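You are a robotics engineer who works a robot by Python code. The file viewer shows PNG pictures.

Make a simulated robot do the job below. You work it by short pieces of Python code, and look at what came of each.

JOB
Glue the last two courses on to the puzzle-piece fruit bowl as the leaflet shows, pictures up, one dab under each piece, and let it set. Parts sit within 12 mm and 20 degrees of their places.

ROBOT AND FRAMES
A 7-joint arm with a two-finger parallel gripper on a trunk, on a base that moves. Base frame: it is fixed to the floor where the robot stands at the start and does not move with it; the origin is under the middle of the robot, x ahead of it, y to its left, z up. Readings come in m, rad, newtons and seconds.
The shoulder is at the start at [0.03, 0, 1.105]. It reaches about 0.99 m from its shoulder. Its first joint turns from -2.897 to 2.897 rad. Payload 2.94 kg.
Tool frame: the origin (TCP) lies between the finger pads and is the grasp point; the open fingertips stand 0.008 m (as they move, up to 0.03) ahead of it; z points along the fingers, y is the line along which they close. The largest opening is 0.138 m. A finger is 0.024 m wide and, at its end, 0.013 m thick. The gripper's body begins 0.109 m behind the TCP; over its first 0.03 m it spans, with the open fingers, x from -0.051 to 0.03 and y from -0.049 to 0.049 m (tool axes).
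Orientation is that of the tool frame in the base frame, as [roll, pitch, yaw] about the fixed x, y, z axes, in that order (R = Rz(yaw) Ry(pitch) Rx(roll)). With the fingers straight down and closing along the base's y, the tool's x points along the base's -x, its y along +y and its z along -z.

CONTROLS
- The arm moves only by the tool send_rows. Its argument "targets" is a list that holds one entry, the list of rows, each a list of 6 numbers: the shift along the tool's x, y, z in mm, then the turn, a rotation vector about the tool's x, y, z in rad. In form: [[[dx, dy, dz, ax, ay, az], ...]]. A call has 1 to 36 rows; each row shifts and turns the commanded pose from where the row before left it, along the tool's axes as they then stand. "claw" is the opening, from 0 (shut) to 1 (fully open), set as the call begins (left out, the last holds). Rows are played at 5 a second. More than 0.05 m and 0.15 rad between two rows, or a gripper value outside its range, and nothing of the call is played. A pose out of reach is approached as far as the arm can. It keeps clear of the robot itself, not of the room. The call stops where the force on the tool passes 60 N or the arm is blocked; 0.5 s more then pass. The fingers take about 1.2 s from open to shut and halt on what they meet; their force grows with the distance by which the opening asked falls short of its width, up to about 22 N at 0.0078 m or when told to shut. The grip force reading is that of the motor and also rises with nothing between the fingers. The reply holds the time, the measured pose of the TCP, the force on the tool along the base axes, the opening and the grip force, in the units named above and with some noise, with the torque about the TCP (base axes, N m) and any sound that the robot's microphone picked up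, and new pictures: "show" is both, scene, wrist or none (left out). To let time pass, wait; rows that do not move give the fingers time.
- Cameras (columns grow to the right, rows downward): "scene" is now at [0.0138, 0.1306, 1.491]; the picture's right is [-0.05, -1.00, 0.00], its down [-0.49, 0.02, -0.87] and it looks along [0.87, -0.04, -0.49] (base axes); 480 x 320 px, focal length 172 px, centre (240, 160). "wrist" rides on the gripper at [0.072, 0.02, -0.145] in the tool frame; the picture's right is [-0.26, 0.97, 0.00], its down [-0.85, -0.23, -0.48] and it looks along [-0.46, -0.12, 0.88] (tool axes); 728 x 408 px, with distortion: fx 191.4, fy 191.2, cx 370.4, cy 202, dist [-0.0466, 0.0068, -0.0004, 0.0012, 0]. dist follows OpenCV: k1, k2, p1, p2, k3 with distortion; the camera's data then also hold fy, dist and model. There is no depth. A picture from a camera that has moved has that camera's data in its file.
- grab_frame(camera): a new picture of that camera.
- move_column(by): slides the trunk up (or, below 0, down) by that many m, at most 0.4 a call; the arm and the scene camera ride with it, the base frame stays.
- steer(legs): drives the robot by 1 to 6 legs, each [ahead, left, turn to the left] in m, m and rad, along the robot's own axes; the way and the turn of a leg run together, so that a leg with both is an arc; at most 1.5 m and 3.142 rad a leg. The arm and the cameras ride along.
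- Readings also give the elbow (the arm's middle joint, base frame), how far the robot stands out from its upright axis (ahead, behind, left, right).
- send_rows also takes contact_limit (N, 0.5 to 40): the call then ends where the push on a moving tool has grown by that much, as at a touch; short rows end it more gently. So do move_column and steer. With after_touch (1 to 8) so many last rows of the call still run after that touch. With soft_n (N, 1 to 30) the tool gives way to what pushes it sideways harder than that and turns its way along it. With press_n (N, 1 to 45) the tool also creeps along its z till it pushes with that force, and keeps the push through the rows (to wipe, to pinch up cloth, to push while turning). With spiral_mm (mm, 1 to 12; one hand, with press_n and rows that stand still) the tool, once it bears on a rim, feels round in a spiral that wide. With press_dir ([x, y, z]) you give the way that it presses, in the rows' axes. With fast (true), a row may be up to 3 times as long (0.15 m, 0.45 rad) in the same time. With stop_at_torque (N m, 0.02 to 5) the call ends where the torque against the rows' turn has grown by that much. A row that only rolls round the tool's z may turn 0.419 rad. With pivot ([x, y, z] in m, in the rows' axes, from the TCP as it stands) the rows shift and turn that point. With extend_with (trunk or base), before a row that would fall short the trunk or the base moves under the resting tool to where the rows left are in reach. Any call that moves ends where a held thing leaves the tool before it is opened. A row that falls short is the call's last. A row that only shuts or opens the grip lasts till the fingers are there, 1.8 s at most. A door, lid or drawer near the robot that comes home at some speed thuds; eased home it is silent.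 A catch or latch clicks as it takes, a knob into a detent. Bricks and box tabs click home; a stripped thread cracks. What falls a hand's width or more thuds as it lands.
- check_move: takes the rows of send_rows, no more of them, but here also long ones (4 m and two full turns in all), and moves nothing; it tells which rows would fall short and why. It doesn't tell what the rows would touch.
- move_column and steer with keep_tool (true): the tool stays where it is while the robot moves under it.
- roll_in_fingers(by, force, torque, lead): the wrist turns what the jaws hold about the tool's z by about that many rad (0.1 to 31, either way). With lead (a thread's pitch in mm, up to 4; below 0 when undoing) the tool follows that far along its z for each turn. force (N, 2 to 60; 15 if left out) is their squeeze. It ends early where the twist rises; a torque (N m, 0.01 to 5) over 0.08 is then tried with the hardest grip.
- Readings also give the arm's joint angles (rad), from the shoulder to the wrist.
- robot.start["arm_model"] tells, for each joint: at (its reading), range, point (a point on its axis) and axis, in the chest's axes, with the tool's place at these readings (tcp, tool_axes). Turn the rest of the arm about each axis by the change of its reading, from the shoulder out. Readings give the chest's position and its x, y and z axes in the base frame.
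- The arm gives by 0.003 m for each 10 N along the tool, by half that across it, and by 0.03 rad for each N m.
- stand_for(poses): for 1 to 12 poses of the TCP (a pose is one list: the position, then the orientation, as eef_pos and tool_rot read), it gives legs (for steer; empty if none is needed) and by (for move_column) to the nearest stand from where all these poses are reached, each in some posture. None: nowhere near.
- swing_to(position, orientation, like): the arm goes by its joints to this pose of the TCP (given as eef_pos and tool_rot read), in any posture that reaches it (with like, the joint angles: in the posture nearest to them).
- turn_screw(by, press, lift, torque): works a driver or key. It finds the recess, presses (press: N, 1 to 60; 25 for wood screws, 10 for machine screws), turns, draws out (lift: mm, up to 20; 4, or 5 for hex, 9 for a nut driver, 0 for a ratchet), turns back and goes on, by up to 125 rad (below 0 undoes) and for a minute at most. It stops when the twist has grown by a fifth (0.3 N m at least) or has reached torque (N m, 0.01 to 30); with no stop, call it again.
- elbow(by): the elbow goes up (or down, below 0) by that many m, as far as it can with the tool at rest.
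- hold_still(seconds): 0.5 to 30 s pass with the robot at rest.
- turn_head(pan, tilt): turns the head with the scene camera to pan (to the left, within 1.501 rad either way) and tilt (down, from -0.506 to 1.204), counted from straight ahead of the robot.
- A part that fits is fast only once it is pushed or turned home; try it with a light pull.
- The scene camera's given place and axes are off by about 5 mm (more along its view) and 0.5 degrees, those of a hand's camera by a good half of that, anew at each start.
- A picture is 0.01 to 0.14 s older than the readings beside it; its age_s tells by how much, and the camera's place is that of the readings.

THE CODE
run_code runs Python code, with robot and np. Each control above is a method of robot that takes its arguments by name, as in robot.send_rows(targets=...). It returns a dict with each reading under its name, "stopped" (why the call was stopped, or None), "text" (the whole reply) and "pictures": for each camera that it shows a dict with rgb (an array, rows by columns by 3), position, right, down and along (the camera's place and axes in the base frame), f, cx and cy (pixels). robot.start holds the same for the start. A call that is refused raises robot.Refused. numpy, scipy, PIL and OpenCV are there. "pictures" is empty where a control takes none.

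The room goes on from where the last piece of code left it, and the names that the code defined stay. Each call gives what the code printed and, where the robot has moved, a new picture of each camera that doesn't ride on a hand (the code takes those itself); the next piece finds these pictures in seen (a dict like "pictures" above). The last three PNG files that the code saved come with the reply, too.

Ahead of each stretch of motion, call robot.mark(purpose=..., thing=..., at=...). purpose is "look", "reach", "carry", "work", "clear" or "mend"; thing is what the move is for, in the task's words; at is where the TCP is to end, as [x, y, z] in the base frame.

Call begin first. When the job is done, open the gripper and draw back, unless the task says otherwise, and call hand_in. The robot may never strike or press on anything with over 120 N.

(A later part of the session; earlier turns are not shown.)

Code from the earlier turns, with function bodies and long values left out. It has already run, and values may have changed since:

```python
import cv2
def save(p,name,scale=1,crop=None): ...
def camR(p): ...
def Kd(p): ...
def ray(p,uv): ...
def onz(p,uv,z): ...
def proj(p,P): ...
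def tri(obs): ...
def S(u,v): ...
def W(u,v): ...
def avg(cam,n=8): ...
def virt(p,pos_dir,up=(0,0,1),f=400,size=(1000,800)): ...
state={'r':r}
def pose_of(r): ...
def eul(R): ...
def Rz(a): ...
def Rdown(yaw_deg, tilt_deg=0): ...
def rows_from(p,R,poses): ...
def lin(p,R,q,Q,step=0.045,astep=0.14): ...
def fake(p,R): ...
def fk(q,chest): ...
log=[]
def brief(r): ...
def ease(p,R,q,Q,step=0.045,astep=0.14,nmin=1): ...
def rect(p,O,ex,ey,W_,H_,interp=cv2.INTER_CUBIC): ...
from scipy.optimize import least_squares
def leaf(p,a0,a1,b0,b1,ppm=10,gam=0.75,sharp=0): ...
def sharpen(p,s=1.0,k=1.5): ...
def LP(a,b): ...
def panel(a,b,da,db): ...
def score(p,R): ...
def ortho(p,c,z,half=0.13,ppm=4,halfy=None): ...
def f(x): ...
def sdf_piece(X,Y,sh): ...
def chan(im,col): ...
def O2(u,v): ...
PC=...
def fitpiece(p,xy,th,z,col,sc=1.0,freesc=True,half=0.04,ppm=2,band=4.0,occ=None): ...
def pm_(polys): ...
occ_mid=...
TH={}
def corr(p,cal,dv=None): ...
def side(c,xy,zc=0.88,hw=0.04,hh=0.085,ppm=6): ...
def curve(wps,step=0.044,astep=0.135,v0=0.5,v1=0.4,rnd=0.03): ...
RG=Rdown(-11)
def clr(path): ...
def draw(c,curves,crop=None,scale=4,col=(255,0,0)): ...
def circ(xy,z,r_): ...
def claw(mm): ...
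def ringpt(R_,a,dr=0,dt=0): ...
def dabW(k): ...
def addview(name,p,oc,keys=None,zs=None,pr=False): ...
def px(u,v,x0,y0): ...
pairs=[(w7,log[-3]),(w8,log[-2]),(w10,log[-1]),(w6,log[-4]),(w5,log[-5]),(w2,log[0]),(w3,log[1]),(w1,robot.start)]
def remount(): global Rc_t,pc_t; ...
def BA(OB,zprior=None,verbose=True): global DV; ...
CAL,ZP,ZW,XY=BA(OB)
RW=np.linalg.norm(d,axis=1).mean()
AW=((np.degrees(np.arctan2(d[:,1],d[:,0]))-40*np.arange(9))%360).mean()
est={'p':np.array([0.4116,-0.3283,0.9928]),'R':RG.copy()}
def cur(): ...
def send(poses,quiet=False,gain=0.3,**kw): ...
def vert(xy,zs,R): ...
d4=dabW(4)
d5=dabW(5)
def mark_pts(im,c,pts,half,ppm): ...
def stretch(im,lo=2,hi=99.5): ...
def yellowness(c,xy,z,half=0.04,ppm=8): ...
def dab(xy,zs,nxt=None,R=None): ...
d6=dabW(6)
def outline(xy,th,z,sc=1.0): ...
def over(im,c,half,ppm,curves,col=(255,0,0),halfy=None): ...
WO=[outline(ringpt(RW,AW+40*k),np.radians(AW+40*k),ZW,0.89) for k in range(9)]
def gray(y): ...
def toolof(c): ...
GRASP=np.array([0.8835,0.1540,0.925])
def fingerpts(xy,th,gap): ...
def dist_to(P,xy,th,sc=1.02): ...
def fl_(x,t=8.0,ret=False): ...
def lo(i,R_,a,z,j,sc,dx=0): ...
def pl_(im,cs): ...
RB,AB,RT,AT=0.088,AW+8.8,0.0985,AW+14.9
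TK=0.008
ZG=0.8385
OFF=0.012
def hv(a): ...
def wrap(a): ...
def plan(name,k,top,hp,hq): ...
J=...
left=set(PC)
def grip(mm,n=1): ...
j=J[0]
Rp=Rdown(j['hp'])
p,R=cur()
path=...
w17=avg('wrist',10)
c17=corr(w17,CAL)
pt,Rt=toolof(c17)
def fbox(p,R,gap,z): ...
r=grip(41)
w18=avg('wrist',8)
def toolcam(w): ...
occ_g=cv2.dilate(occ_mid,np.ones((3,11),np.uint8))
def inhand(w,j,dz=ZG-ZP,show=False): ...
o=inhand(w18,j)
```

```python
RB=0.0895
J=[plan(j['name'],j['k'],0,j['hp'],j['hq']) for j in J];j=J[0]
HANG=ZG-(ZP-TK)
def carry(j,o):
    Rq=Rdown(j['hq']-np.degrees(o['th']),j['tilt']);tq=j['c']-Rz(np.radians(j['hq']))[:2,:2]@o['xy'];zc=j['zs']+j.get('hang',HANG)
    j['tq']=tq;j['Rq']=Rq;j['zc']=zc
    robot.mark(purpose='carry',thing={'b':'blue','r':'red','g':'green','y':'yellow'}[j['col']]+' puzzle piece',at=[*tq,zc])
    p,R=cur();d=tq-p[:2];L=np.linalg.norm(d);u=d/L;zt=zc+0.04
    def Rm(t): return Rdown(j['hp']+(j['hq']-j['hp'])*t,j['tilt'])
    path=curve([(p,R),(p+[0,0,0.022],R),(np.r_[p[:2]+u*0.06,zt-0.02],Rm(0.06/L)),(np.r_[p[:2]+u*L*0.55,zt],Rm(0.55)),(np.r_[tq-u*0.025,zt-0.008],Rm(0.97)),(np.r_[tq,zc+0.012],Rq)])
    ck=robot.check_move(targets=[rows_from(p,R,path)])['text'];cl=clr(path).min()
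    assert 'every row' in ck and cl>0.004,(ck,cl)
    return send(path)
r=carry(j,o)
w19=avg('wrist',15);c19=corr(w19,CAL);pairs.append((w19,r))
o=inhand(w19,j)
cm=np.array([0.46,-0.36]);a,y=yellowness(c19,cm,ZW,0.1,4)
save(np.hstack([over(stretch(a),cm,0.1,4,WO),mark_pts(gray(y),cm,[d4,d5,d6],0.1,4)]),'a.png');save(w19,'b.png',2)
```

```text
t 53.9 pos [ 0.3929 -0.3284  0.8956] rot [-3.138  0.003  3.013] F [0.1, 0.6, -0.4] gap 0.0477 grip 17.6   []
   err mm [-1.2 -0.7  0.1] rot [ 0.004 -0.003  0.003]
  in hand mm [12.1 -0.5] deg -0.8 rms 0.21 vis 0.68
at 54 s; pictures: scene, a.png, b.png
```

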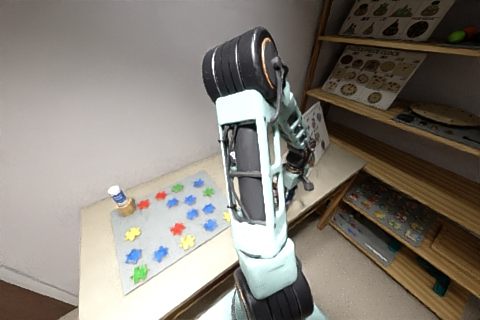

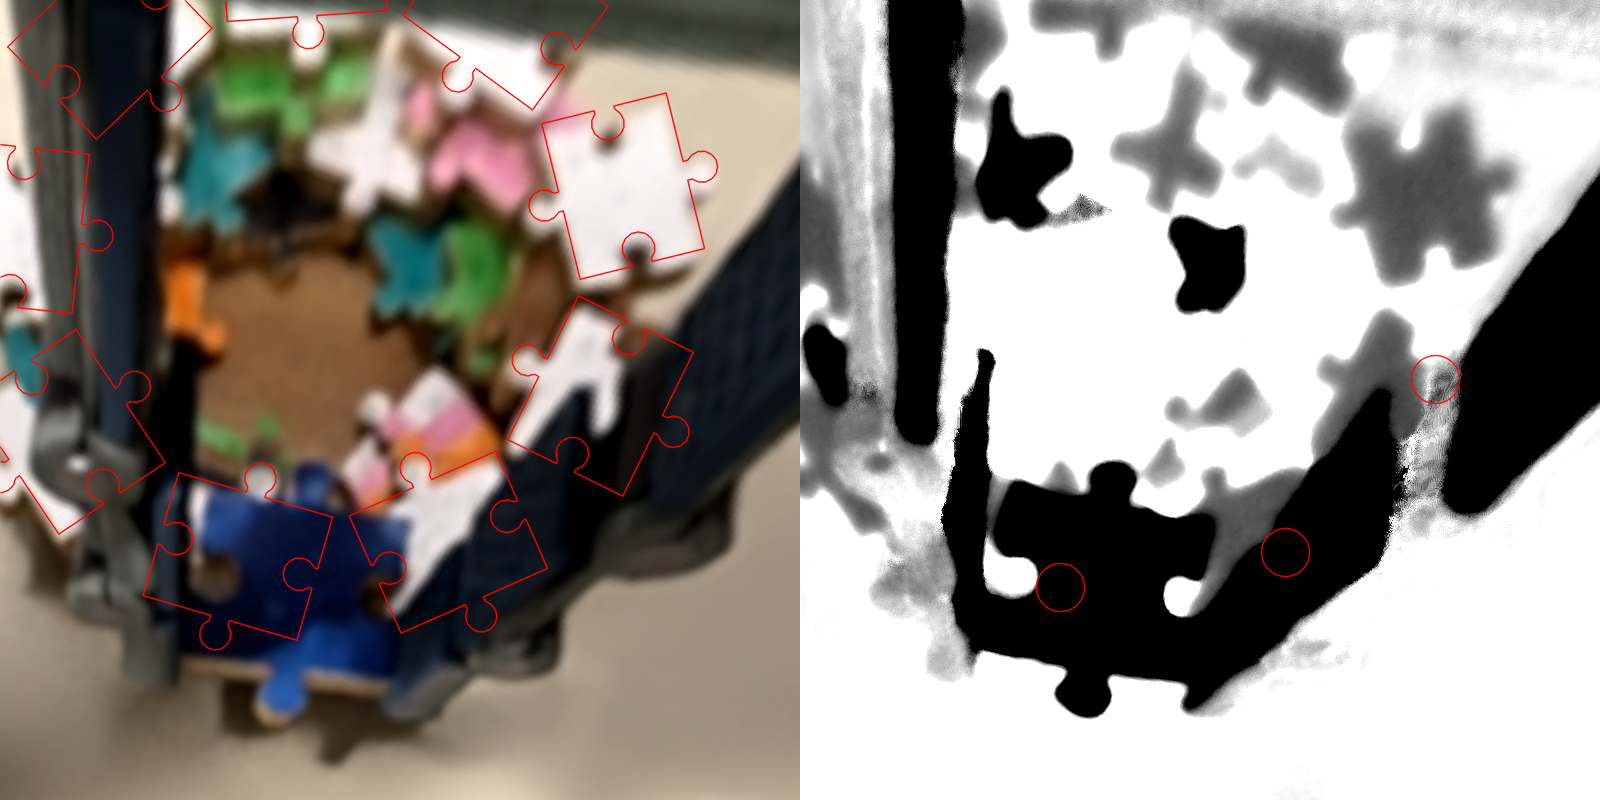

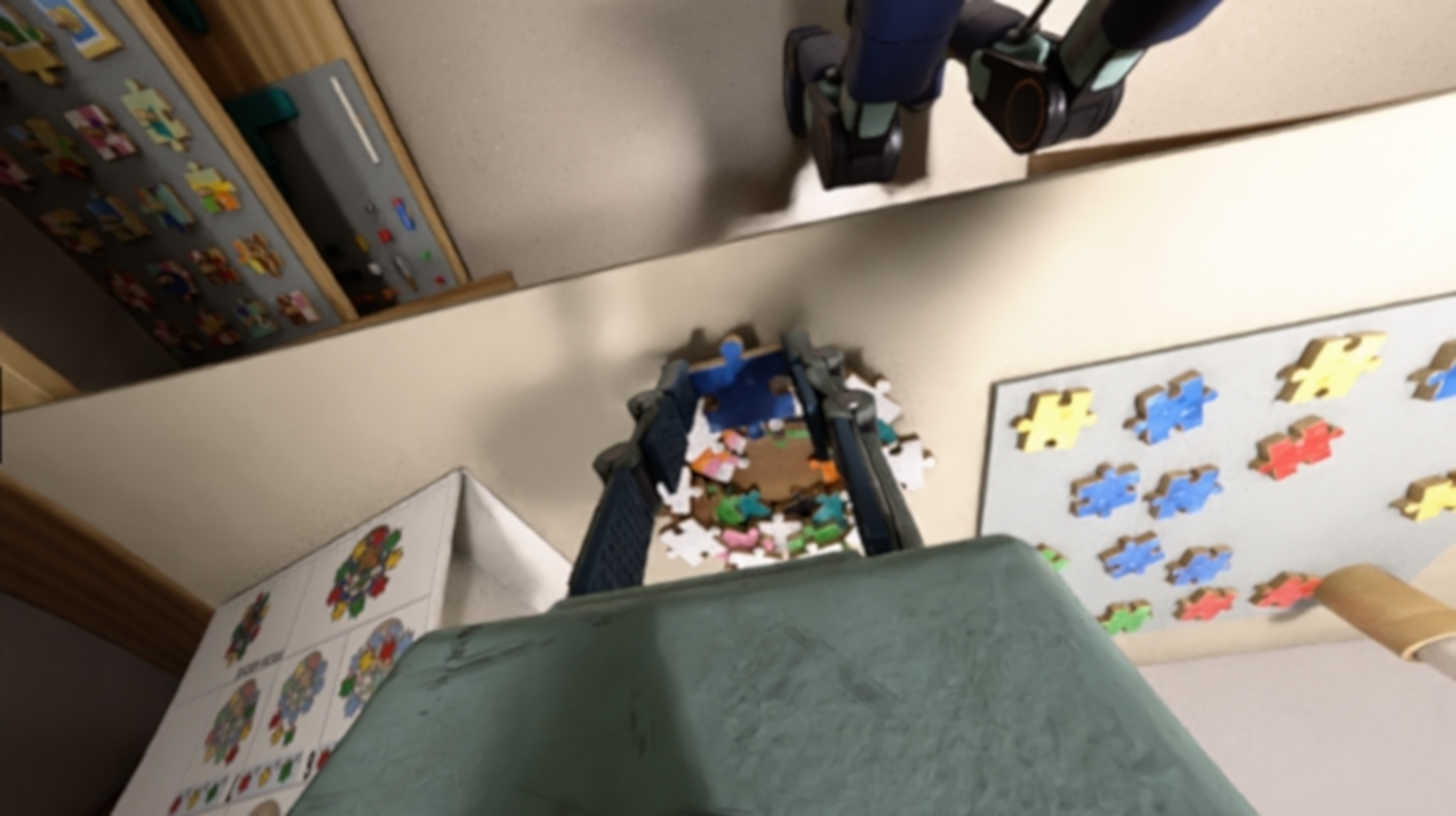

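```python
onmat=set(PC)-{'b6'};placed={}
def ringtops():
    out=[]
    for k in range(9):
        if (k,1) in placed: out.append(placed[(k,1)])
        elif (k,0) in placed:
            if ((k-1)%9,1) not in placed or True: out.append(placed[(k,0)])
        else: out.append(dict(xy=ringpt(RW,AW+40*k),th=np.radians(AW+40*k),z=ZW,col='w',sc=0.9,name='w%d'%k))
    return out
def locate(w,held=None,occ=None,pr=True,usemat=True):
    c=corr(w,CAL);oc=(occ_g if occ is None else occ).copy()
    if held is not None:
        for dz in(0,0.008): cv2.fillPoly(oc,[proj(toolcam(w),outline(held['xy'],held['th'],held['z']-dz,1.12)).astype(np.int32)],1)
    items=ringtops()+([dict(xy=XY[k],th=TH[k],z=ZP,col=PC[k][0],sc=1.035,name=k) for k in onmat] if usemat else [])
    P=[];U=[];Sg=[];N=[]
    for it in items:
        uv=proj(c,np.r_[it['xy'],it['z']])
        if not(0<uv[0]<728 and 0<uv[1]<408) or np.linalg.norm(it['xy']-c['position'][:2])>0.36: continue
        o2=oc.copy()
        for q in placed.values():
            if q['z']>it['z']+0.001:
                for dz in(0,0.008): cv2.fillPoly(o2,[proj(c,outline(q['xy'],q['th'],q['z']-dz,1.1)).astype(np.int32)],1)
        o=fitpiece(c,it['xy'],it['th'],it['z'],it['col'],sc=it['sc'],freesc=False,occ=o2,band=3.5)
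        if o and o['vis']>0.75 and o['rms']<0.36 and abs(o['th']-it['th'])<0.07:
            P.append(np.r_[it['xy'],it['z']]);U.append(proj(c,np.r_[o['xy'],it['z']]));Sg.append(0.45 if it['col']=='w' else 0.35);N.append(it['name'])
    P=np.array(P).reshape(-1,3);U=np.array(U).reshape(-1,2);Sg=np.array(Sg)[:,None]
    def f(dv): return np.r_[dv[:3]/0.001,dv[3:]/0.0025,((proj(corr(w,CAL,dv),P)-U)/Sg).ravel() if len(P) else []]
    s=least_squares(f,np.zeros(6),loss='soft_l1',x_scale=0.001);c2=corr(w,CAL,s.x);pt,Rt=toolof(c2)
    if pr: print('  locate',N,'rms %.2f'%np.sqrt(np.mean(s.fun**2)),'tool',pt,'est',est['p'])
    return c2,pt,Rt
def setdown(j,w,o):
    c2,pt,Rt=locate(w,o)
    pc=(pt+Rt@np.array([-o['xy'][0],o['xy'][1],1-o['z']]))[:2]
    hd=np.degrees(np.arctan2(-Rt[1,0],-Rt[0,0])+o['th'])
    d=j['c']-pc;dh=wrap(j['hq']-hd);print('  correction mm',(d*1000).round(1),'deg %.1f'%dh)
    assert np.linalg.norm(d)<0.005 and abs(dh)<3
    p,R=cur();q=p[:2]+d;Rq=Rz(np.radians(dh)*0.5)@j['Rq']
    zc=j['zc']+(p[2]-pt[2])*0.5
    rows=[(np.r_[q,p[2]-0.003],Rq),(np.r_[q,(p[2]-0.003+zc+0.002)/2],Rq),(np.r_[q,zc+0.002],Rq)]+vert(q,zc+0.002-0.0008*np.arange(1,10),Rq)
    r=send(rows,contact_limit=2.0);print('  expected z %.4f'%j['zc'],[l for l in r['text'].split('\n') if 'touch' in l])
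    return r
r=setdown(j,w19,o);print(r['text'])
w20=avg('wrist',10);o=inhand(w20,j);c2,pt,Rt=locate(w20,o)
save(over(ortho(c2,j['c'],ZW+TK,0.06,7),j['c'],0.06,7,[outline(j['c'],np.radians(j['ang']),0,1.04)]),'a.png')
```

```text
locate ['y1', 'b1'] rms 0.50 tool [ 0.392  -0.3284  0.896 ] est [ 0.3937 -0.3279  0.8956]
  correction mm [2.2 1.1] deg 1.0
t 56.4 pos [ 0.3954 -0.3261  0.883 ] rot [ 3.139 -0.004  3.023] F [1.2, 0.6, 0.7] gap 0.0473 grip 17.3 STOP stopped in row 10: the force on the tool changed by as much as was asked; the commanded pose now lies on the row's line, as far along as the tool got []
   err mm [-0.5  0.8  4.9] rot [-0.003  0.004  0.001]
  expected z 0.8835 []
time_s: 56.4
eef_pos: [0.3954, -0.3261, 0.883]
tool_rot: [3.139, -0.004, 3.023]
ft_force: [1.2, 0.6, 0.7]
moment: [0.01, 0.01, 0.01]
finger_gap: 0.0473
grip_force: 17.3
joint angles: [0.236, 0.52, -0.848, 2.182, 0.616, 0.698, -1.58]
elbow: [0.4102, -0.0819, 1.4041]
joints allow a turn about the tool's z of: [5.061, -2.967]
trunk travel left (down, up): [-0.324, 0.129]
robot x, y, heading: [0.2104, 0.0289, -0.185]
stands out: [0.303, 0.283, 0.283, 0.365]
chest position: [0.2091, 0.0296, 1.1042]
chest axes: [[0.9821, -0.1886, 0.0], [0.1886, 0.9821, 0.0], [0.0, 0.0, 1.0]]
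head pan, tilt: [-0.599, 0.7]
stopped in row 10: the force on the tool changed by as much as was asked; the commanded pose now lies on the row's line, as far along as the tool got
  in hand mm [12.3 -0.2] deg 0.0 rms 0.20 vis 0.69
  locate ['y1', 'b1'] rms 0.54 tool [ 0.396  -0.3264  0.8831] est [ 0.3954 -0.3261  0.883 ]
at 56 s; pictures: scene, a.png
```

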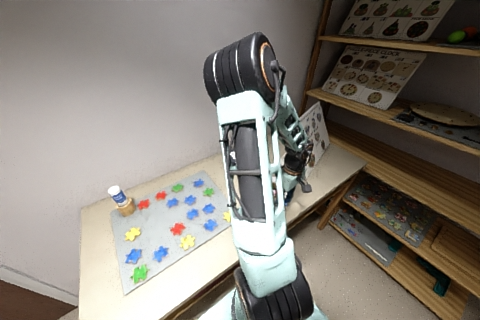

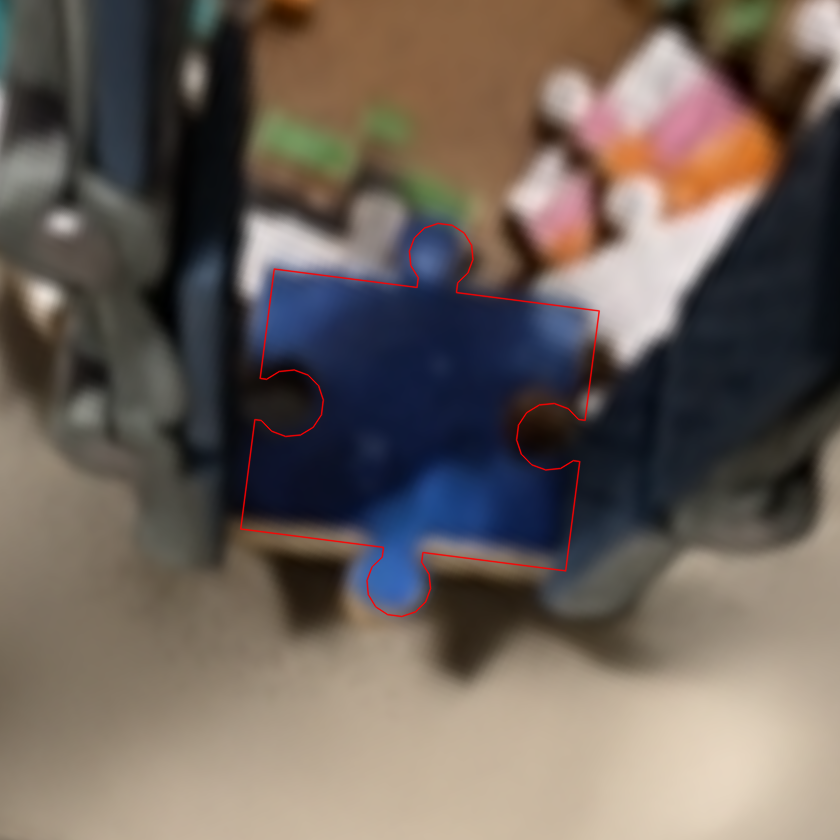

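```python
CN={'b':'blue','r':'red','g':'green','y':'yellow'}
def release(j,op=52.5):
    p,R=cur();robot.mark(purpose='clear',thing=CN[j['col']]+' puzzle piece',at=(p+[0,0,0.03]).tolist())
    r=grip(op);w=avg('wrist',8);pairs.append((w,r))
    c2,pt,Rt=locate(w,dict(xy=np.array([-j['sg']*OFF,0]),th=0,z=1-(j.get('hang',HANG)-TK)),pr=False)
    o=fitpiece(c2,j['c'],np.radians(j['ang']),j['zs']+TK,j['col'],sc=1.035,freesc=False,occ=occ_g)
    placed[(j['k'],j['top'])]=dict(xy=o['xy'],th=o['th'],z=j['zs']+TK,col=j['col'],sc=1.035,name=j['name'])
    d=(o['xy']-j['c'])@Rz(np.radians(j['ang']))[:2,:2]*1000
    print('  laid',j['name'],'radial, tangential mm',d.round(1),'deg %.1f'%(np.degrees(o['th'])-j['ang']),'rms %.2f'%o['rms'])
    j['w']=w;j['cam']=c2
    return over(ortho(c2,j['c'],j['zs']+TK,0.07,4),j['c'],0.07,4,[outline(j['c'],np.radians(j['ang']),0,1.04)])
def heading(R): return np.degrees(np.arctan2(-R[1,0],-R[0,0]))
def fetch(j,frombottle=False):
    p,R=cur();h0=heading(R);Rp=Rdown(j['hp'],j['tilt']);tq=j['pick'];zg=j.get('zg',ZG)
    robot.mark(purpose='reach',thing=CN[j['col']]+' puzzle piece',at=[*tq,zg])
    d=tq-p[:2];L=np.linalg.norm(d);u=d/L
    def Rm(t): return Rdown(h0+(j['hp']-h0)*t,j['tilt']*t)
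    if frombottle:
        wps=[(p,R),(np.r_[p[:2],0.965],R),(np.r_[p[:2],0.99],R),(np.r_[p[:2]+u*0.045,1.005],Rm(0.2)),(np.r_[tq-u*min(0.03,L*0.03),0.93 if L<0.2 else 0.885],Rm(0.9)),(np.r_[tq,zg+0.025],Rp),(np.r_[tq,zg],Rp)]
        path=curve(wps,v0=0.6,v1=0.3);r=None
    else:
        # rise off the piece first, with the narrow opening; the fingers widen on the way
        wps=[(p,R),(p+[0,0,0.018],R),(np.r_[p[:2]+u*0.05,p[2]+0.036],Rm(0.05/L)),(np.r_[p[:2]+u*L*0.55,p[2]+0.028],Rm(0.55)),(np.r_[tq-u*0.025,zg+0.04],Rm(0.97)),(np.r_[tq,zg+0.018],Rp),(np.r_[tq,zg],Rp)]
        path=curve(wps,v0=0.4,v1=0.3)
    ck=robot.check_move(targets=[rows_from(p,R,path)])['text'];cl=clr(path[2:] if frombottle else path).min()
    assert 'every row' in ck and cl>0.004,(ck,cl)
    return path
im=release(j);save(im,'a.png',2)
j=J[1];path=fetch(j);print(np.array([np.r_[q,heading(R)] for q,R in path]))
```

```text
grip: t 57.1 gap 0.0521 N 0.0 F [-0.3, 0.6, 0.3] pos [0.3955, -0.3262, 0.8829] []
  laid b6 radial, tangential mm [-0.9 -1.9] deg 0.4 rms 0.18
[[ 0.3954 -0.3261  0.9005 -6.7507]
 [ 0.4253 -0.3029  0.918  -4.4796]
 [ 0.4599 -0.2761  0.9186 -2.0418]
 [ 0.4944 -0.2493  0.9172  0.4617]
 [ 0.529  -0.2225  0.9149  2.9359]
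 [ 0.5635 -0.1957  0.912   5.4206]
 [ 0.5979 -0.1689  0.9083  8.0015]
 [ 0.6322 -0.1424  0.9023 10.5503]
 [ 0.666  -0.1161  0.8934 13.137 ]
 [ 0.699  -0.0905  0.8801 15.9042]
 [ 0.7218 -0.0728  0.8516 16.8972]
 [ 0.7218 -0.0728  0.8385 16.8972]]
at 57 s; pictures: scene, a.png
```

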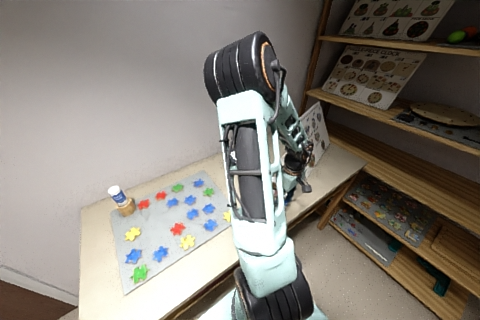

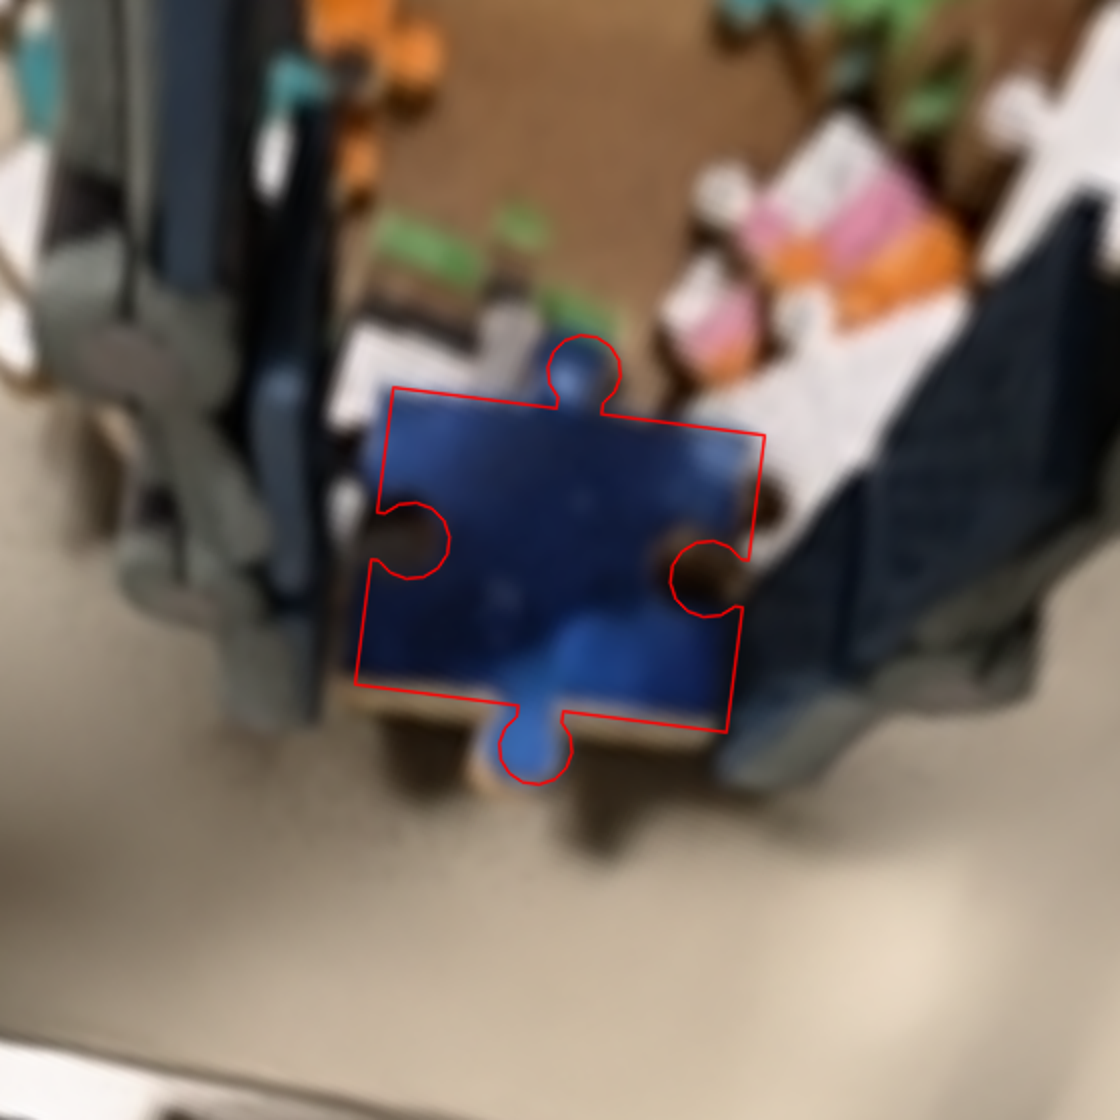

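```python
OFF=0.014
J=[J[0]]+[plan(j['name'],j['k'],0,j['hp'],j['hq']) for j in J[1:]]
def checkpath(path,skip=0):
    ck=robot.check_move(targets=[rows_from(*cur(),path)])['text'];cl=clr(path[skip:]).min()
    assert 'every row' in ck and cl>0.004,(ck,cl)
def fetch(j,frombottle=False):
    p,R=cur();h0=heading(R);Rp=Rdown(j['hp'],j['tilt']);tq=j['pick'];zg=j.get('zg',ZG)
    robot.mark(purpose='reach',thing=CN[j['col']]+' puzzle piece',at=[*tq,zg])
    d=tq-p[:2];L=np.linalg.norm(d);u=d/L
    def Rm(t): return Rdown(h0+(j['hp']-h0)*t,j['tilt']*t)
    if frombottle:
        first=[(np.r_[p[:2],0.95],R),(np.r_[p[:2],0.985],R)]
        wps=[first[-1],(np.r_[p[:2]+u*0.04,1.005],Rm(0.2)),(np.r_[tq-u*L*0.04,0.93 if L<0.2 else 0.89],Rm(0.88)),(np.r_[tq,zg+0.026],Rp)]
    else:
        first=[(p+[0,0,0.014],R)]
        wps=[first[-1],(np.r_[p[:2]+u*0.012,p[2]+0.028],Rm(0.02)),(np.r_[p[:2]+u*0.07,p[2]+0.038],Rm(0.07/L)),(np.r_[p[:2]+u*L*0.6,p[2]+0.026],Rm(0.6)),(np.r_[tq-u*0.025,zg+0.042],Rm(0.96)),(np.r_[tq,zg+0.026],Rp)]
    path=first+curve(wps,v0=0.6 if frombottle else 0.45,v1=0.5)+[(np.r_[tq,zg+0.01],Rp),(np.r_[tq,zg],Rp)]
    checkpath(path,2 if frombottle else 0)
    r=send(path,claw=claw(56));w=avg('wrist',6);pairs.append((w,r))
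    print('  before closing:',end='');o=inhand(w,j)
    assert abs(o['xy'][1])<0.0035 and abs(o['xy'][0]+j['sg']*OFF)<0.004 and abs(o['th'])<0.08 and abs(r['ft_force'][2])<3
    r=grip(41);onmat.discard(j['name']);w=avg('wrist',6);pairs.append((w,r));o=inhand(w,j)
    assert 0.046<r['finger_gap']<0.049
    o['th']=0.;o['xy'][1]=0.;return o
def carry(j,o):
    Rq=Rdown(j['hq'],j['tilt']);tq=j['c']-Rz(np.radians(j['hq']))[:2,:2]@o['xy'];zc=j['zs']+j.get('hang',HANG)
    j['tq']=tq;j['Rq']=Rq;j['zc']=zc
    robot.mark(purpose='carry',thing=CN[j['col']]+' puzzle piece',at=[*tq,zc])
    p,R=cur();d=tq-p[:2];L=np.linalg.norm(d);u=d/L;zt=zc+0.04
    def Rm(t): return Rdown(j['hp']+(j['hq']-j['hp'])*t,j['tilt'])
    first=[(p+[0,0,0.014],R)]
    path=first+curve([first[0],(np.r_[p[:2]+u*0.008,p[2]+0.032],Rm(0.01)),(np.r_[p[:2]+u*0.06,zt-0.018],Rm(0.06/L)),(np.r_[p[:2]+u*L*0.55,zt],Rm(0.55)),(np.r_[tq-u*0.025,zt-0.006],Rm(0.97)),(np.r_[tq,zc+0.016],Rq)],v0=0.5)
    checkpath(path)
    return send(path)
def dabview(c,pts,z,half=0.025,ppm=8):
    out=[]
    for q in pts:
        a,y=yellowness(c,q,z,half,ppm);out.append(np.vstack([mark_pts(np.clip(a,0,255).astype(np.uint8),q,[q],half,ppm),mark_pts(gray(y),q,[q],half,ppm)]))
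    return np.hstack(out)
j=J[1];o=fetch(j);r=carry(j,o)
w21=avg('wrist',15);pairs.append((w21,r));c2,pt,Rt=locate(w21,o)
save(w21,'a.png',4,(240,100,520,320));save(dabview(c2,[d6],ZW),'b.png')
```

```text
t 60.4 pos [ 0.7211 -0.0728  0.8373] rot [-3.141 -0.003 -2.847] F [-0.5, 0.7, 1.6] gap 0.0562 grip 0.6   []
   err mm [ 1.2  0.6 -1.2] rot [0.001 0.003 0.   ]
  before closing:  in hand mm [13.7 -0.2] deg -0.6 rms 0.16 vis 0.69
  grip: t 60.9 gap 0.0473 N 12.6 F [-0.8, 0.4, 0.1] pos [0.7198, -0.0734, 0.8376] []
  in hand mm [14.7 -0.4] deg -0.3 rms 0.16 vis 0.70
t 64.2 pos [ 0.4078 -0.3969  0.8995] rot [ 3.14   0.001 -2.573] F [0.1, -0.1, -0.2] gap 0.0473 grip 17.2   []
   err mm [ 0.5  0.2 -0. ] rot [-0.002 -0.001  0.001]
  locate ['w8'] rms 0.37 tool [ 0.4072 -0.3977  0.9002] est [ 0.4074 -0.3971  0.8995]
at 64 s; pictures: scene, a.png, b.png
```

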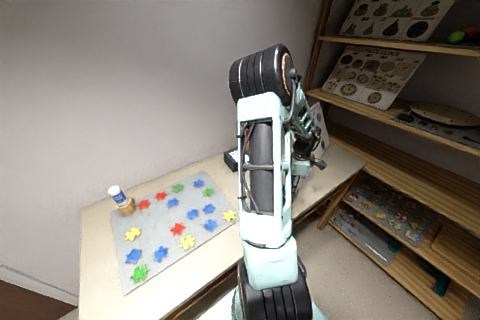

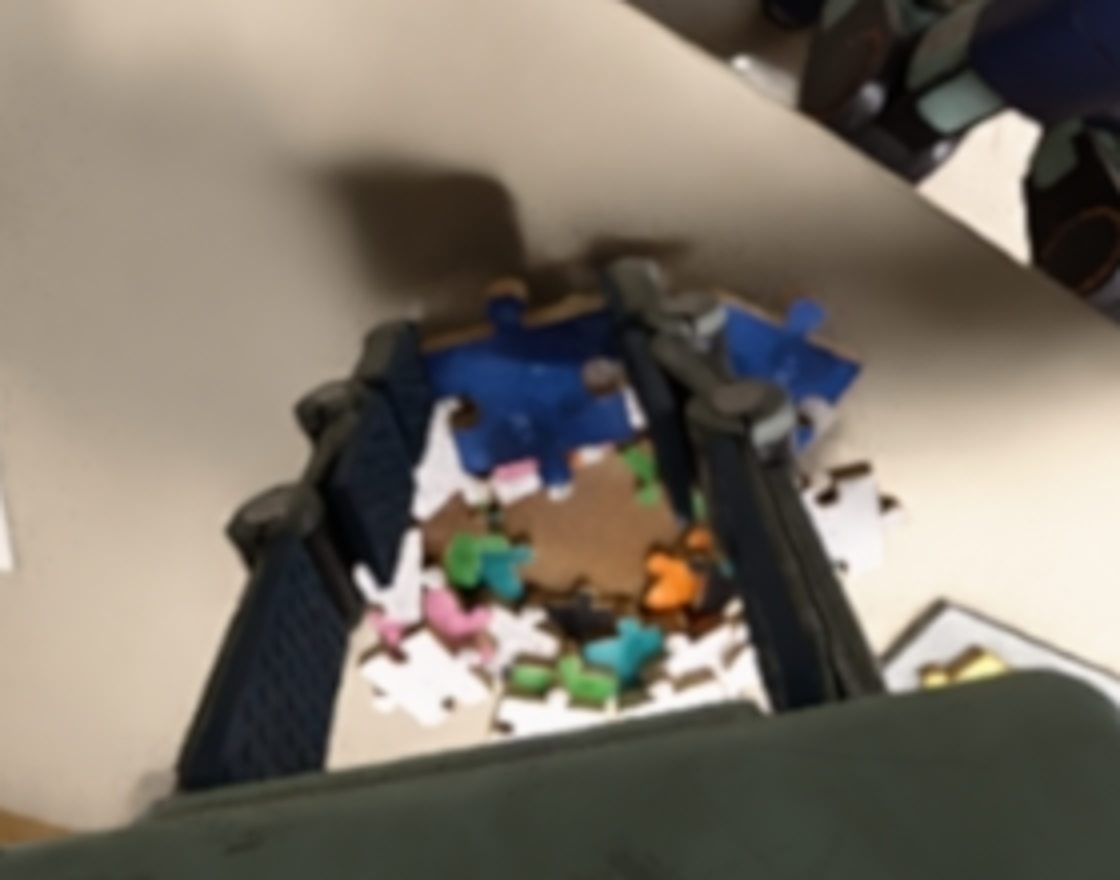

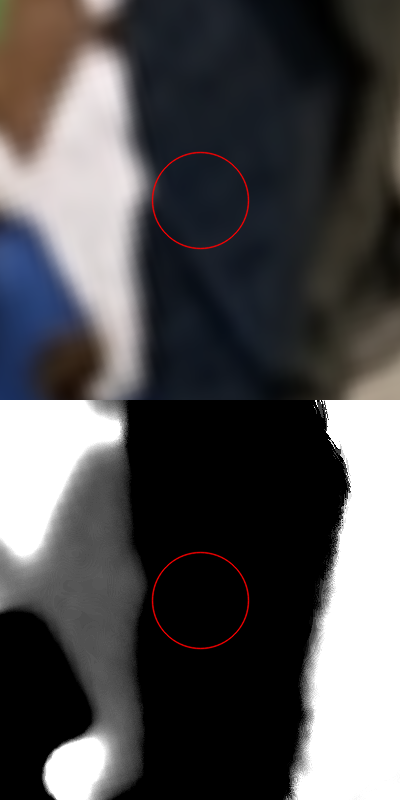

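```python
import inspect
def locate(w,held=None,occ=None,pr=True,usemat=True):
    c=corr(w,CAL);oc=(occ_g if occ is None else occ).copy()
    if held is not None:
        for dz in(0,0.008): cv2.fillPoly(oc,[proj(toolcam(w),outline(held['xy'],held['th'],held['z']-dz,1.12)).astype(np.int32)],1)
    items=ringtops()+([dict(xy=XY[k],th=TH[k],z=ZP,col=PC[k][0],sc=1.035,name=k) for k in onmat] if usemat else [])
    P=[];U=[];Sg=[];N=[]
    for it in items:
        uv=proj(c,np.r_[it['xy'],it['z']])
        if not(0<uv[0]<728 and 0<uv[1]<408) or np.linalg.norm(it['xy']-c['position'][:2])>0.36: continue
        o2=oc.copy()
        for q in placed.values():
            if q['z']>it['z']+0.001:
                for dz in(0,0.008): cv2.fillPoly(o2,[proj(c,outline(q['xy'],q['th'],q['z']-dz,1.1)).astype(np.int32)],1)
        try: o=fitpiece(c,it['xy'],it['th'],it['z'],it['col'],sc=it['sc'],freesc=False,occ=o2,band=3.5)
        except Exception: o=None
        if o and o['vis']>0.4 and o['rms']<0.36 and abs(o['th']-it['th'])<0.07 and np.linalg.norm(o['xy']-it['xy'])<0.005:
            P.append(np.r_[it['xy'],it['z']]);U.append(proj(c,np.r_[o['xy'],it['z']]));Sg.append((0.45 if it['col']=='w' else 0.35 if it['name'] in onmat else 0.6)/o['vis']);N.append(it['name'])
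    P=np.array(P).reshape(-1,3);U=np.array(U).reshape(-1,2);Sg=np.array(Sg)[:,None]
    def f(dv):
        c_=corr(w,CAL,dv)
        return np.r_[dv[:3]/0.001,dv[3:]/0.0025,(toolof(c_)[0]-est['p'])/0.0012,((proj(c_,P)-U)/Sg).ravel() if len(P) else []]
    s=least_squares(f,np.zeros(6),loss='soft_l1',x_scale=0.001);c2=corr(w,CAL,s.x);pt,Rt=toolof(c2)
    if pr: print('  locate',N,'rms %.2f'%np.sqrt(np.mean(s.fun**2)),'tool-est mm',((pt-est['p'])*1000).round(1))
    return c2,pt,Rt
def corners(xy,th): return xy+np.array([[-19.2,-23.9],[-19.2,23.9]])/1000@Rz(th)[:2,:2].T
def gaps(j,xy):
    out=[]
    for dk in(-1,1):
        q=placed.get(((j['k']+dk)%9,j['top']))
        if q: out.append(round(min(dist_to(outline(xy,np.radians(j['ang']),0,1.063)[:,:2],q['xy'],q['th'],1.063),dist_to(outline(q['xy'],q['th'],0,1.063)[:,:2],xy,np.radians(j['ang']),1.063)),1))
    return out
def setdown(j,w,o):
    c2,pt,Rt=locate(w,o)
    pc=(pt+j['Rq']@np.array([-o['xy'][0],o['xy'][1],0]))[:2] if not j['tilt'] else pt[:2]+Rz(np.radians(j['hq']))[:2,:2]@o['xy']
    d=j['c']-pc;print('  correction mm',(d*1000).round(1),'corner gaps',gaps(j,j['c']))
    assert np.linalg.norm(d)<0.005 and min(gaps(j,j['c'])+[9])>2
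    p,R=cur();q=p[:2]+d;Rq=j['Rq'];zc=j['zc']+(p[2]-pt[2])*0.5
    n=max(2,int(np.ceil((p[2]-zc-0.002)/0.005)))
    rows=vert(q,np.linspace(p[2],zc+0.002,n+1)[1:],Rq)+vert(q,zc+0.002-0.0008*np.arange(1,12),Rq)
    r=send(rows,contact_limit=2.0,quiet=True);print('  set down t',r['time_s'],'z %.4f expected %.4f'%(r['eef_pos'][2],j['zc']),'F',r['ft_force'],'first slow row',n+1,(r['stopped'] or 'NO TOUCH')[:20])
    if r['stopped']: est['p'][:2]=0.6*q+0.4*np.array(r['eef_pos'][:2])
    assert r['stopped'] and abs(r['eef_pos'][2]-j['zc'])<0.0035
    return r
def release(j,op=56):
    p,R=cur();robot.mark(purpose='clear',thing=CN[j['col']]+' puzzle piece',at=(p+[0,0,0.03]).tolist())
    r=grip(op);w=avg('wrist',8);pairs.append((w,r))
    c2,pt,Rt=locate(w,dict(xy=np.array([-j['sg']*OFF,0]),th=0,z=1-(j.get('hang',HANG)-TK)),pr=False)
    o=fitpiece(c2,j['c'],np.radians(j['ang']),j['zs']+TK,j['col'],sc=1.035,freesc=False,occ=occ_g)
    placed[(j['k'],j['top'])]=dict(xy=o['xy'],th=o['th'],z=j['zs']+TK,col=j['col'],sc=1.035,name=j['name'])
    d=(o['xy']-ringpt(RT if j['top'] else RB,j['ang']))@Rz(np.radians(j['ang']))[:2,:2]*1000
    print('  laid',j['name'],'radial, tangential mm',d.round(1),'deg %.1f'%(np.degrees(o['th'])-j['ang']),'rms %.2f'%o['rms'])
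    j['w']=w;j['cam']=c2
    return over(ortho(c2,j['c'],j['zs']+TK,0.07,4),j['c'],0.07,4,[outline(j['c'],np.radians(j['ang']),0,1.04)])
r=setdown(j,w21,o);im=release(j);save(im,'a.png',1.5)
p,R=cur();j=J[2]
robot.mark(purpose='reach',thing='blue puzzle piece',at=[*j['pick'],ZG])
u=(j['pick']-p[:2])/np.linalg.norm(j['pick']-p[:2])
first=[(p+[0,0,0.014],R)]
path=first+curve([first[0],(np.r_[p[:2]+u*0.012,p[2]+0.028],Rdown(30)),(np.r_[p[:2]+u*0.075,p[2]+0.038],Rdown(5))],v0=0.45,v1=0.6)
r=send(path);w22=avg('wrist',15);c2,pt,Rt=locate(w22,occ=occ_mid)
save(np.hstack([dabview(c2,[d6],ZW),ortho(c2,(0.45,-0.38),ZW+TK,0.1,4)]),'b.png')
```

```text
locate ['w8'] rms 0.36 tool-est mm [-0.1 -0.5  0.3]
  correction mm [-0.   0.5] corner gaps [np.float64(5.0)]
  set down t 66.5 z 0.8817 expected 0.8835 F [0.1, 0.5, -0.5] first slow row 4 stopped in row 9: th
  grip: t 67.0 gap 0.056 N 0.1 F [-0.8, 0.1, -0.3] pos [0.4071, -0.3978, 0.8816] []
  laid b4 radial, tangential mm [0.4 0.3] deg -0.5 rms 0.26
t 68.7 pos [ 0.4515 -0.3376  0.9208] rot [ 3.141  0.003 -3.057] F [0.1, -0.6, -0.4] gap 0.056 grip 0.1   []
   err mm [ 0.1 -0.9  1.1] rot [-0.001 -0.003  0.003]
  locate ['w0', 'b6', 'b4', 'w6', 'w8', 'y1', 'b2', 'b1'] rms 0.52 tool-est mm [-0.3  0.6  0.3]
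at 69 s; pictures: scene, a.png, b.png
```

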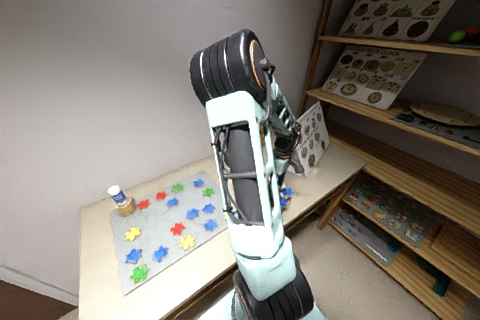

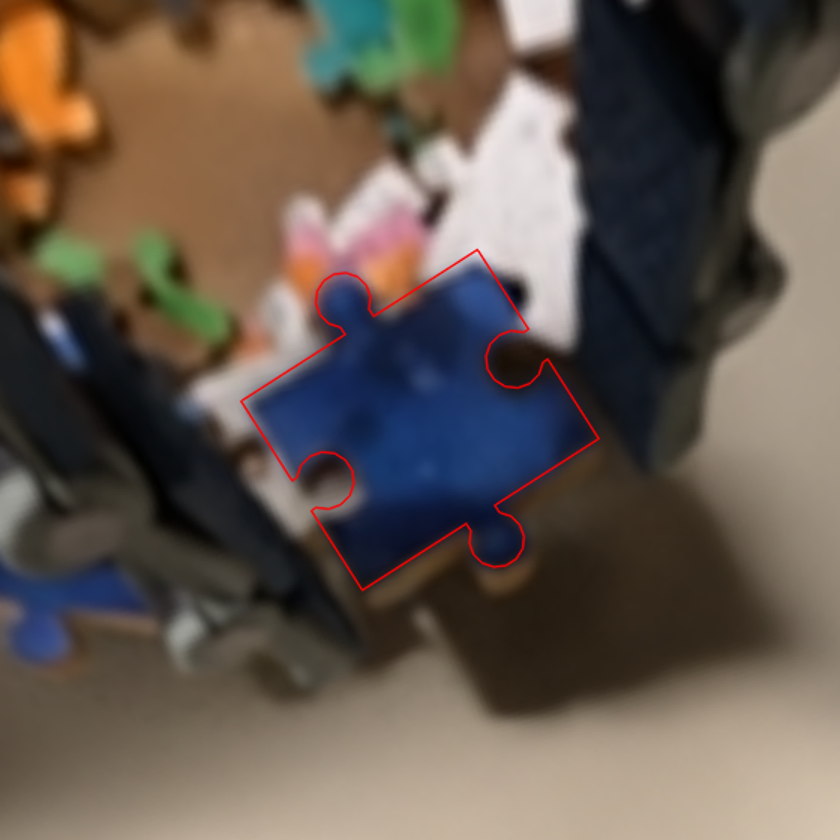

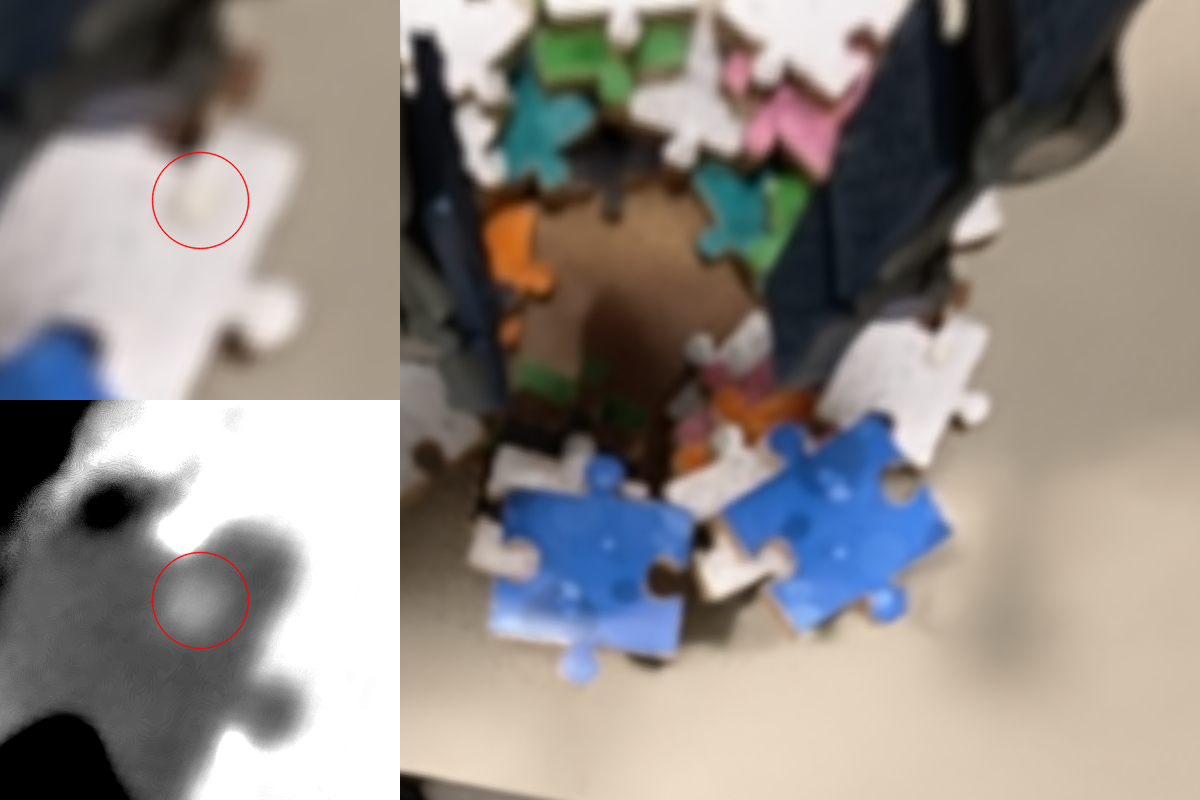

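```python
def fetch(j,mode='ring'):
    p,R=cur();h0=heading(R);Rp=Rdown(j['hp'],j['tilt']);tq=j['pick'];zg=j.get('zg',ZG)
    robot.mark(purpose='reach',thing=CN[j['col']]+' puzzle piece',at=[*tq,zg])
    d=tq-p[:2];L=np.linalg.norm(d);u=d/L
    def Rm(t): return Rdown(h0+(j['hp']-h0)*t,j['tilt']*t)
    if mode=='bottle':
        first=[(np.r_[p[:2],0.95],R),(np.r_[p[:2],0.985],R)]
        wps=[first[-1],(np.r_[p[:2]+u*0.04,1.005],Rm(0.2)),(np.r_[tq-u*L*0.04,0.93 if L<0.2 else 0.89],Rm(0.88)),(np.r_[tq,zg+0.026],Rp)]
    elif mode=='mid':
        first=[];wps=[(p,R),(np.r_[p[:2]+u*L*0.55,0.91],Rm(0.55)),(np.r_[tq-u*0.025,zg+0.042],Rm(0.94)),(np.r_[tq,zg+0.026],Rp)]
    else:
        first=[(p+[0,0,0.014],R)]
        wps=[first[-1],(np.r_[p[:2]+u*0.012,p[2]+0.028],Rm(0.02)),(np.r_[p[:2]+u*0.07,p[2]+0.038],Rm(0.07/L)),(np.r_[p[:2]+u*L*0.6,p[2]+0.026],Rm(0.6)),(np.r_[tq-u*0.025,zg+0.042],Rm(0.96)),(np.r_[tq,zg+0.026],Rp)]
    path=first+curve(wps,v0=0.45 if mode=='ring' else 0.6,v1=0.5)+[(np.r_[tq,zg+0.01],Rp),(np.r_[tq,zg],Rp)]
    checkpath(path,2 if mode=='bottle' else 0)
    r=send(path);w=avg('wrist',6);pairs.append((w,r));state['w']=w
    print('  before closing:',end='');o=inhand(w,j)
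    assert abs(o['xy'][1])<0.0035 and abs(o['xy'][0]+j['sg']*OFF)<0.004 and abs(o['th'])<0.08 and abs(r['ft_force'][2])<3
    return close(j)
def close(j):
    r=grip(41);onmat.discard(j['name']);w=avg('wrist',6);pairs.append((w,r));o=inhand(w,j);state['w']=w
    assert 0.046<r['finger_gap']<0.049
    o['th']=0.;o['xy'][1]=0.;return o
def lay(j,o):
    r=carry(j,o);w=avg('wrist',8);pairs.append((w,r));state['w']=w
    o2=inhand(w,j);assert np.linalg.norm(o2['xy']-o['xy'])<0.002 and 0.046<r['finger_gap']<0.049
    setdown(j,w,o);return release(j)
j=J[2];o=fetch(j,'mid');im=lay(j,o);save(im,'a.png',1.5);save(j['w'],'b.png',2);print(state['r']['text'])
```

```text
t 72.6 pos [ 0.6615 -0.0497  0.8372] rot [3.141 0.    1.424] F [-0.1, -0.9, -0.2] gap 0.056 grip 0.1   []
   err mm [ 0.3 -0.8 -1.3] rot [-0.001  0.    -0.002]
  before closing:  in hand mm [-12.7  -1. ] deg -0.6 rms 0.13 vis 0.77
  grip: t 73.3 gap 0.0476 N 17.5 F [0.5, 0.2, 0.5] pos [0.6614, -0.0498, 0.8374] []
  in hand mm [-13.1  -0.2] deg -0.2 rms 0.14 vis 0.77
t 76.4 pos [ 0.4638 -0.4378  0.9002] rot [ 3.137 -0.001  1.271] F [-0.6, 0.1, -0.6] gap 0.0476 grip 17.3   []
   err mm [-0.6  1.   0.7] rot [-0.005  0.001 -0.003]
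  in hand mm [-12.9  -0.1] deg -0.2 rms 0.17 vis 0.77
  locate ['w3', 'b6', 'b4', 'w7', 'w8'] rms 0.92 tool-est mm [0.5 0.5 2.4]
  correction mm [-0.3 -0.8] corner gaps [np.float64(3.0)]
  set down t 78.9 z 0.8822 expected 0.8835 F [0.9, -0.1, -0.1] first slow row 5 stopped in row 10: t
  grip: t 79.4 gap 0.056 N 0.1 F [0.9, -0.1, -0.4] pos [0.4625, -0.4386, 0.8822] []
  laid b3 radial, tangential mm [-0.2 -0.2] deg -0.1 rms 0.15
time_s: 79.4
eef_pos: [0.4625, -0.4386, 0.8822]
tool_rot: [3.138, 0.002, 1.265]
ft_force: [0.9, -0.1, -0.4]
mean force: [0.06, 0.29, -0.01]
moment: [0.0, -0.03, 0.02]
finger_gap: 0.056
grip_force: 0.1
joint angles: [0.218, 0.937, -1.056, 1.716, 0.929, 1.07, 0.094]
elbow: [0.5033, -0.1185, 1.3048]
joints allow a turn about the tool's z of: [3.142, -4.538]
trunk travel left (down, up): [-0.324, 0.129]
robot x, y, heading: [0.2104, 0.0289, -0.185]
stands out: [0.402, 0.283, 0.283, 0.465]
chest position: [0.2091, 0.0296, 1.104]
chest axes: [[0.9821, -0.1886, 0.0], [0.1886, 0.9821, 0.0], [0.0, 0.0, 1.0]]
head pan, tilt: [-0.599, 0.7]
at 79 s; pictures: scene, a.png, b.png
```

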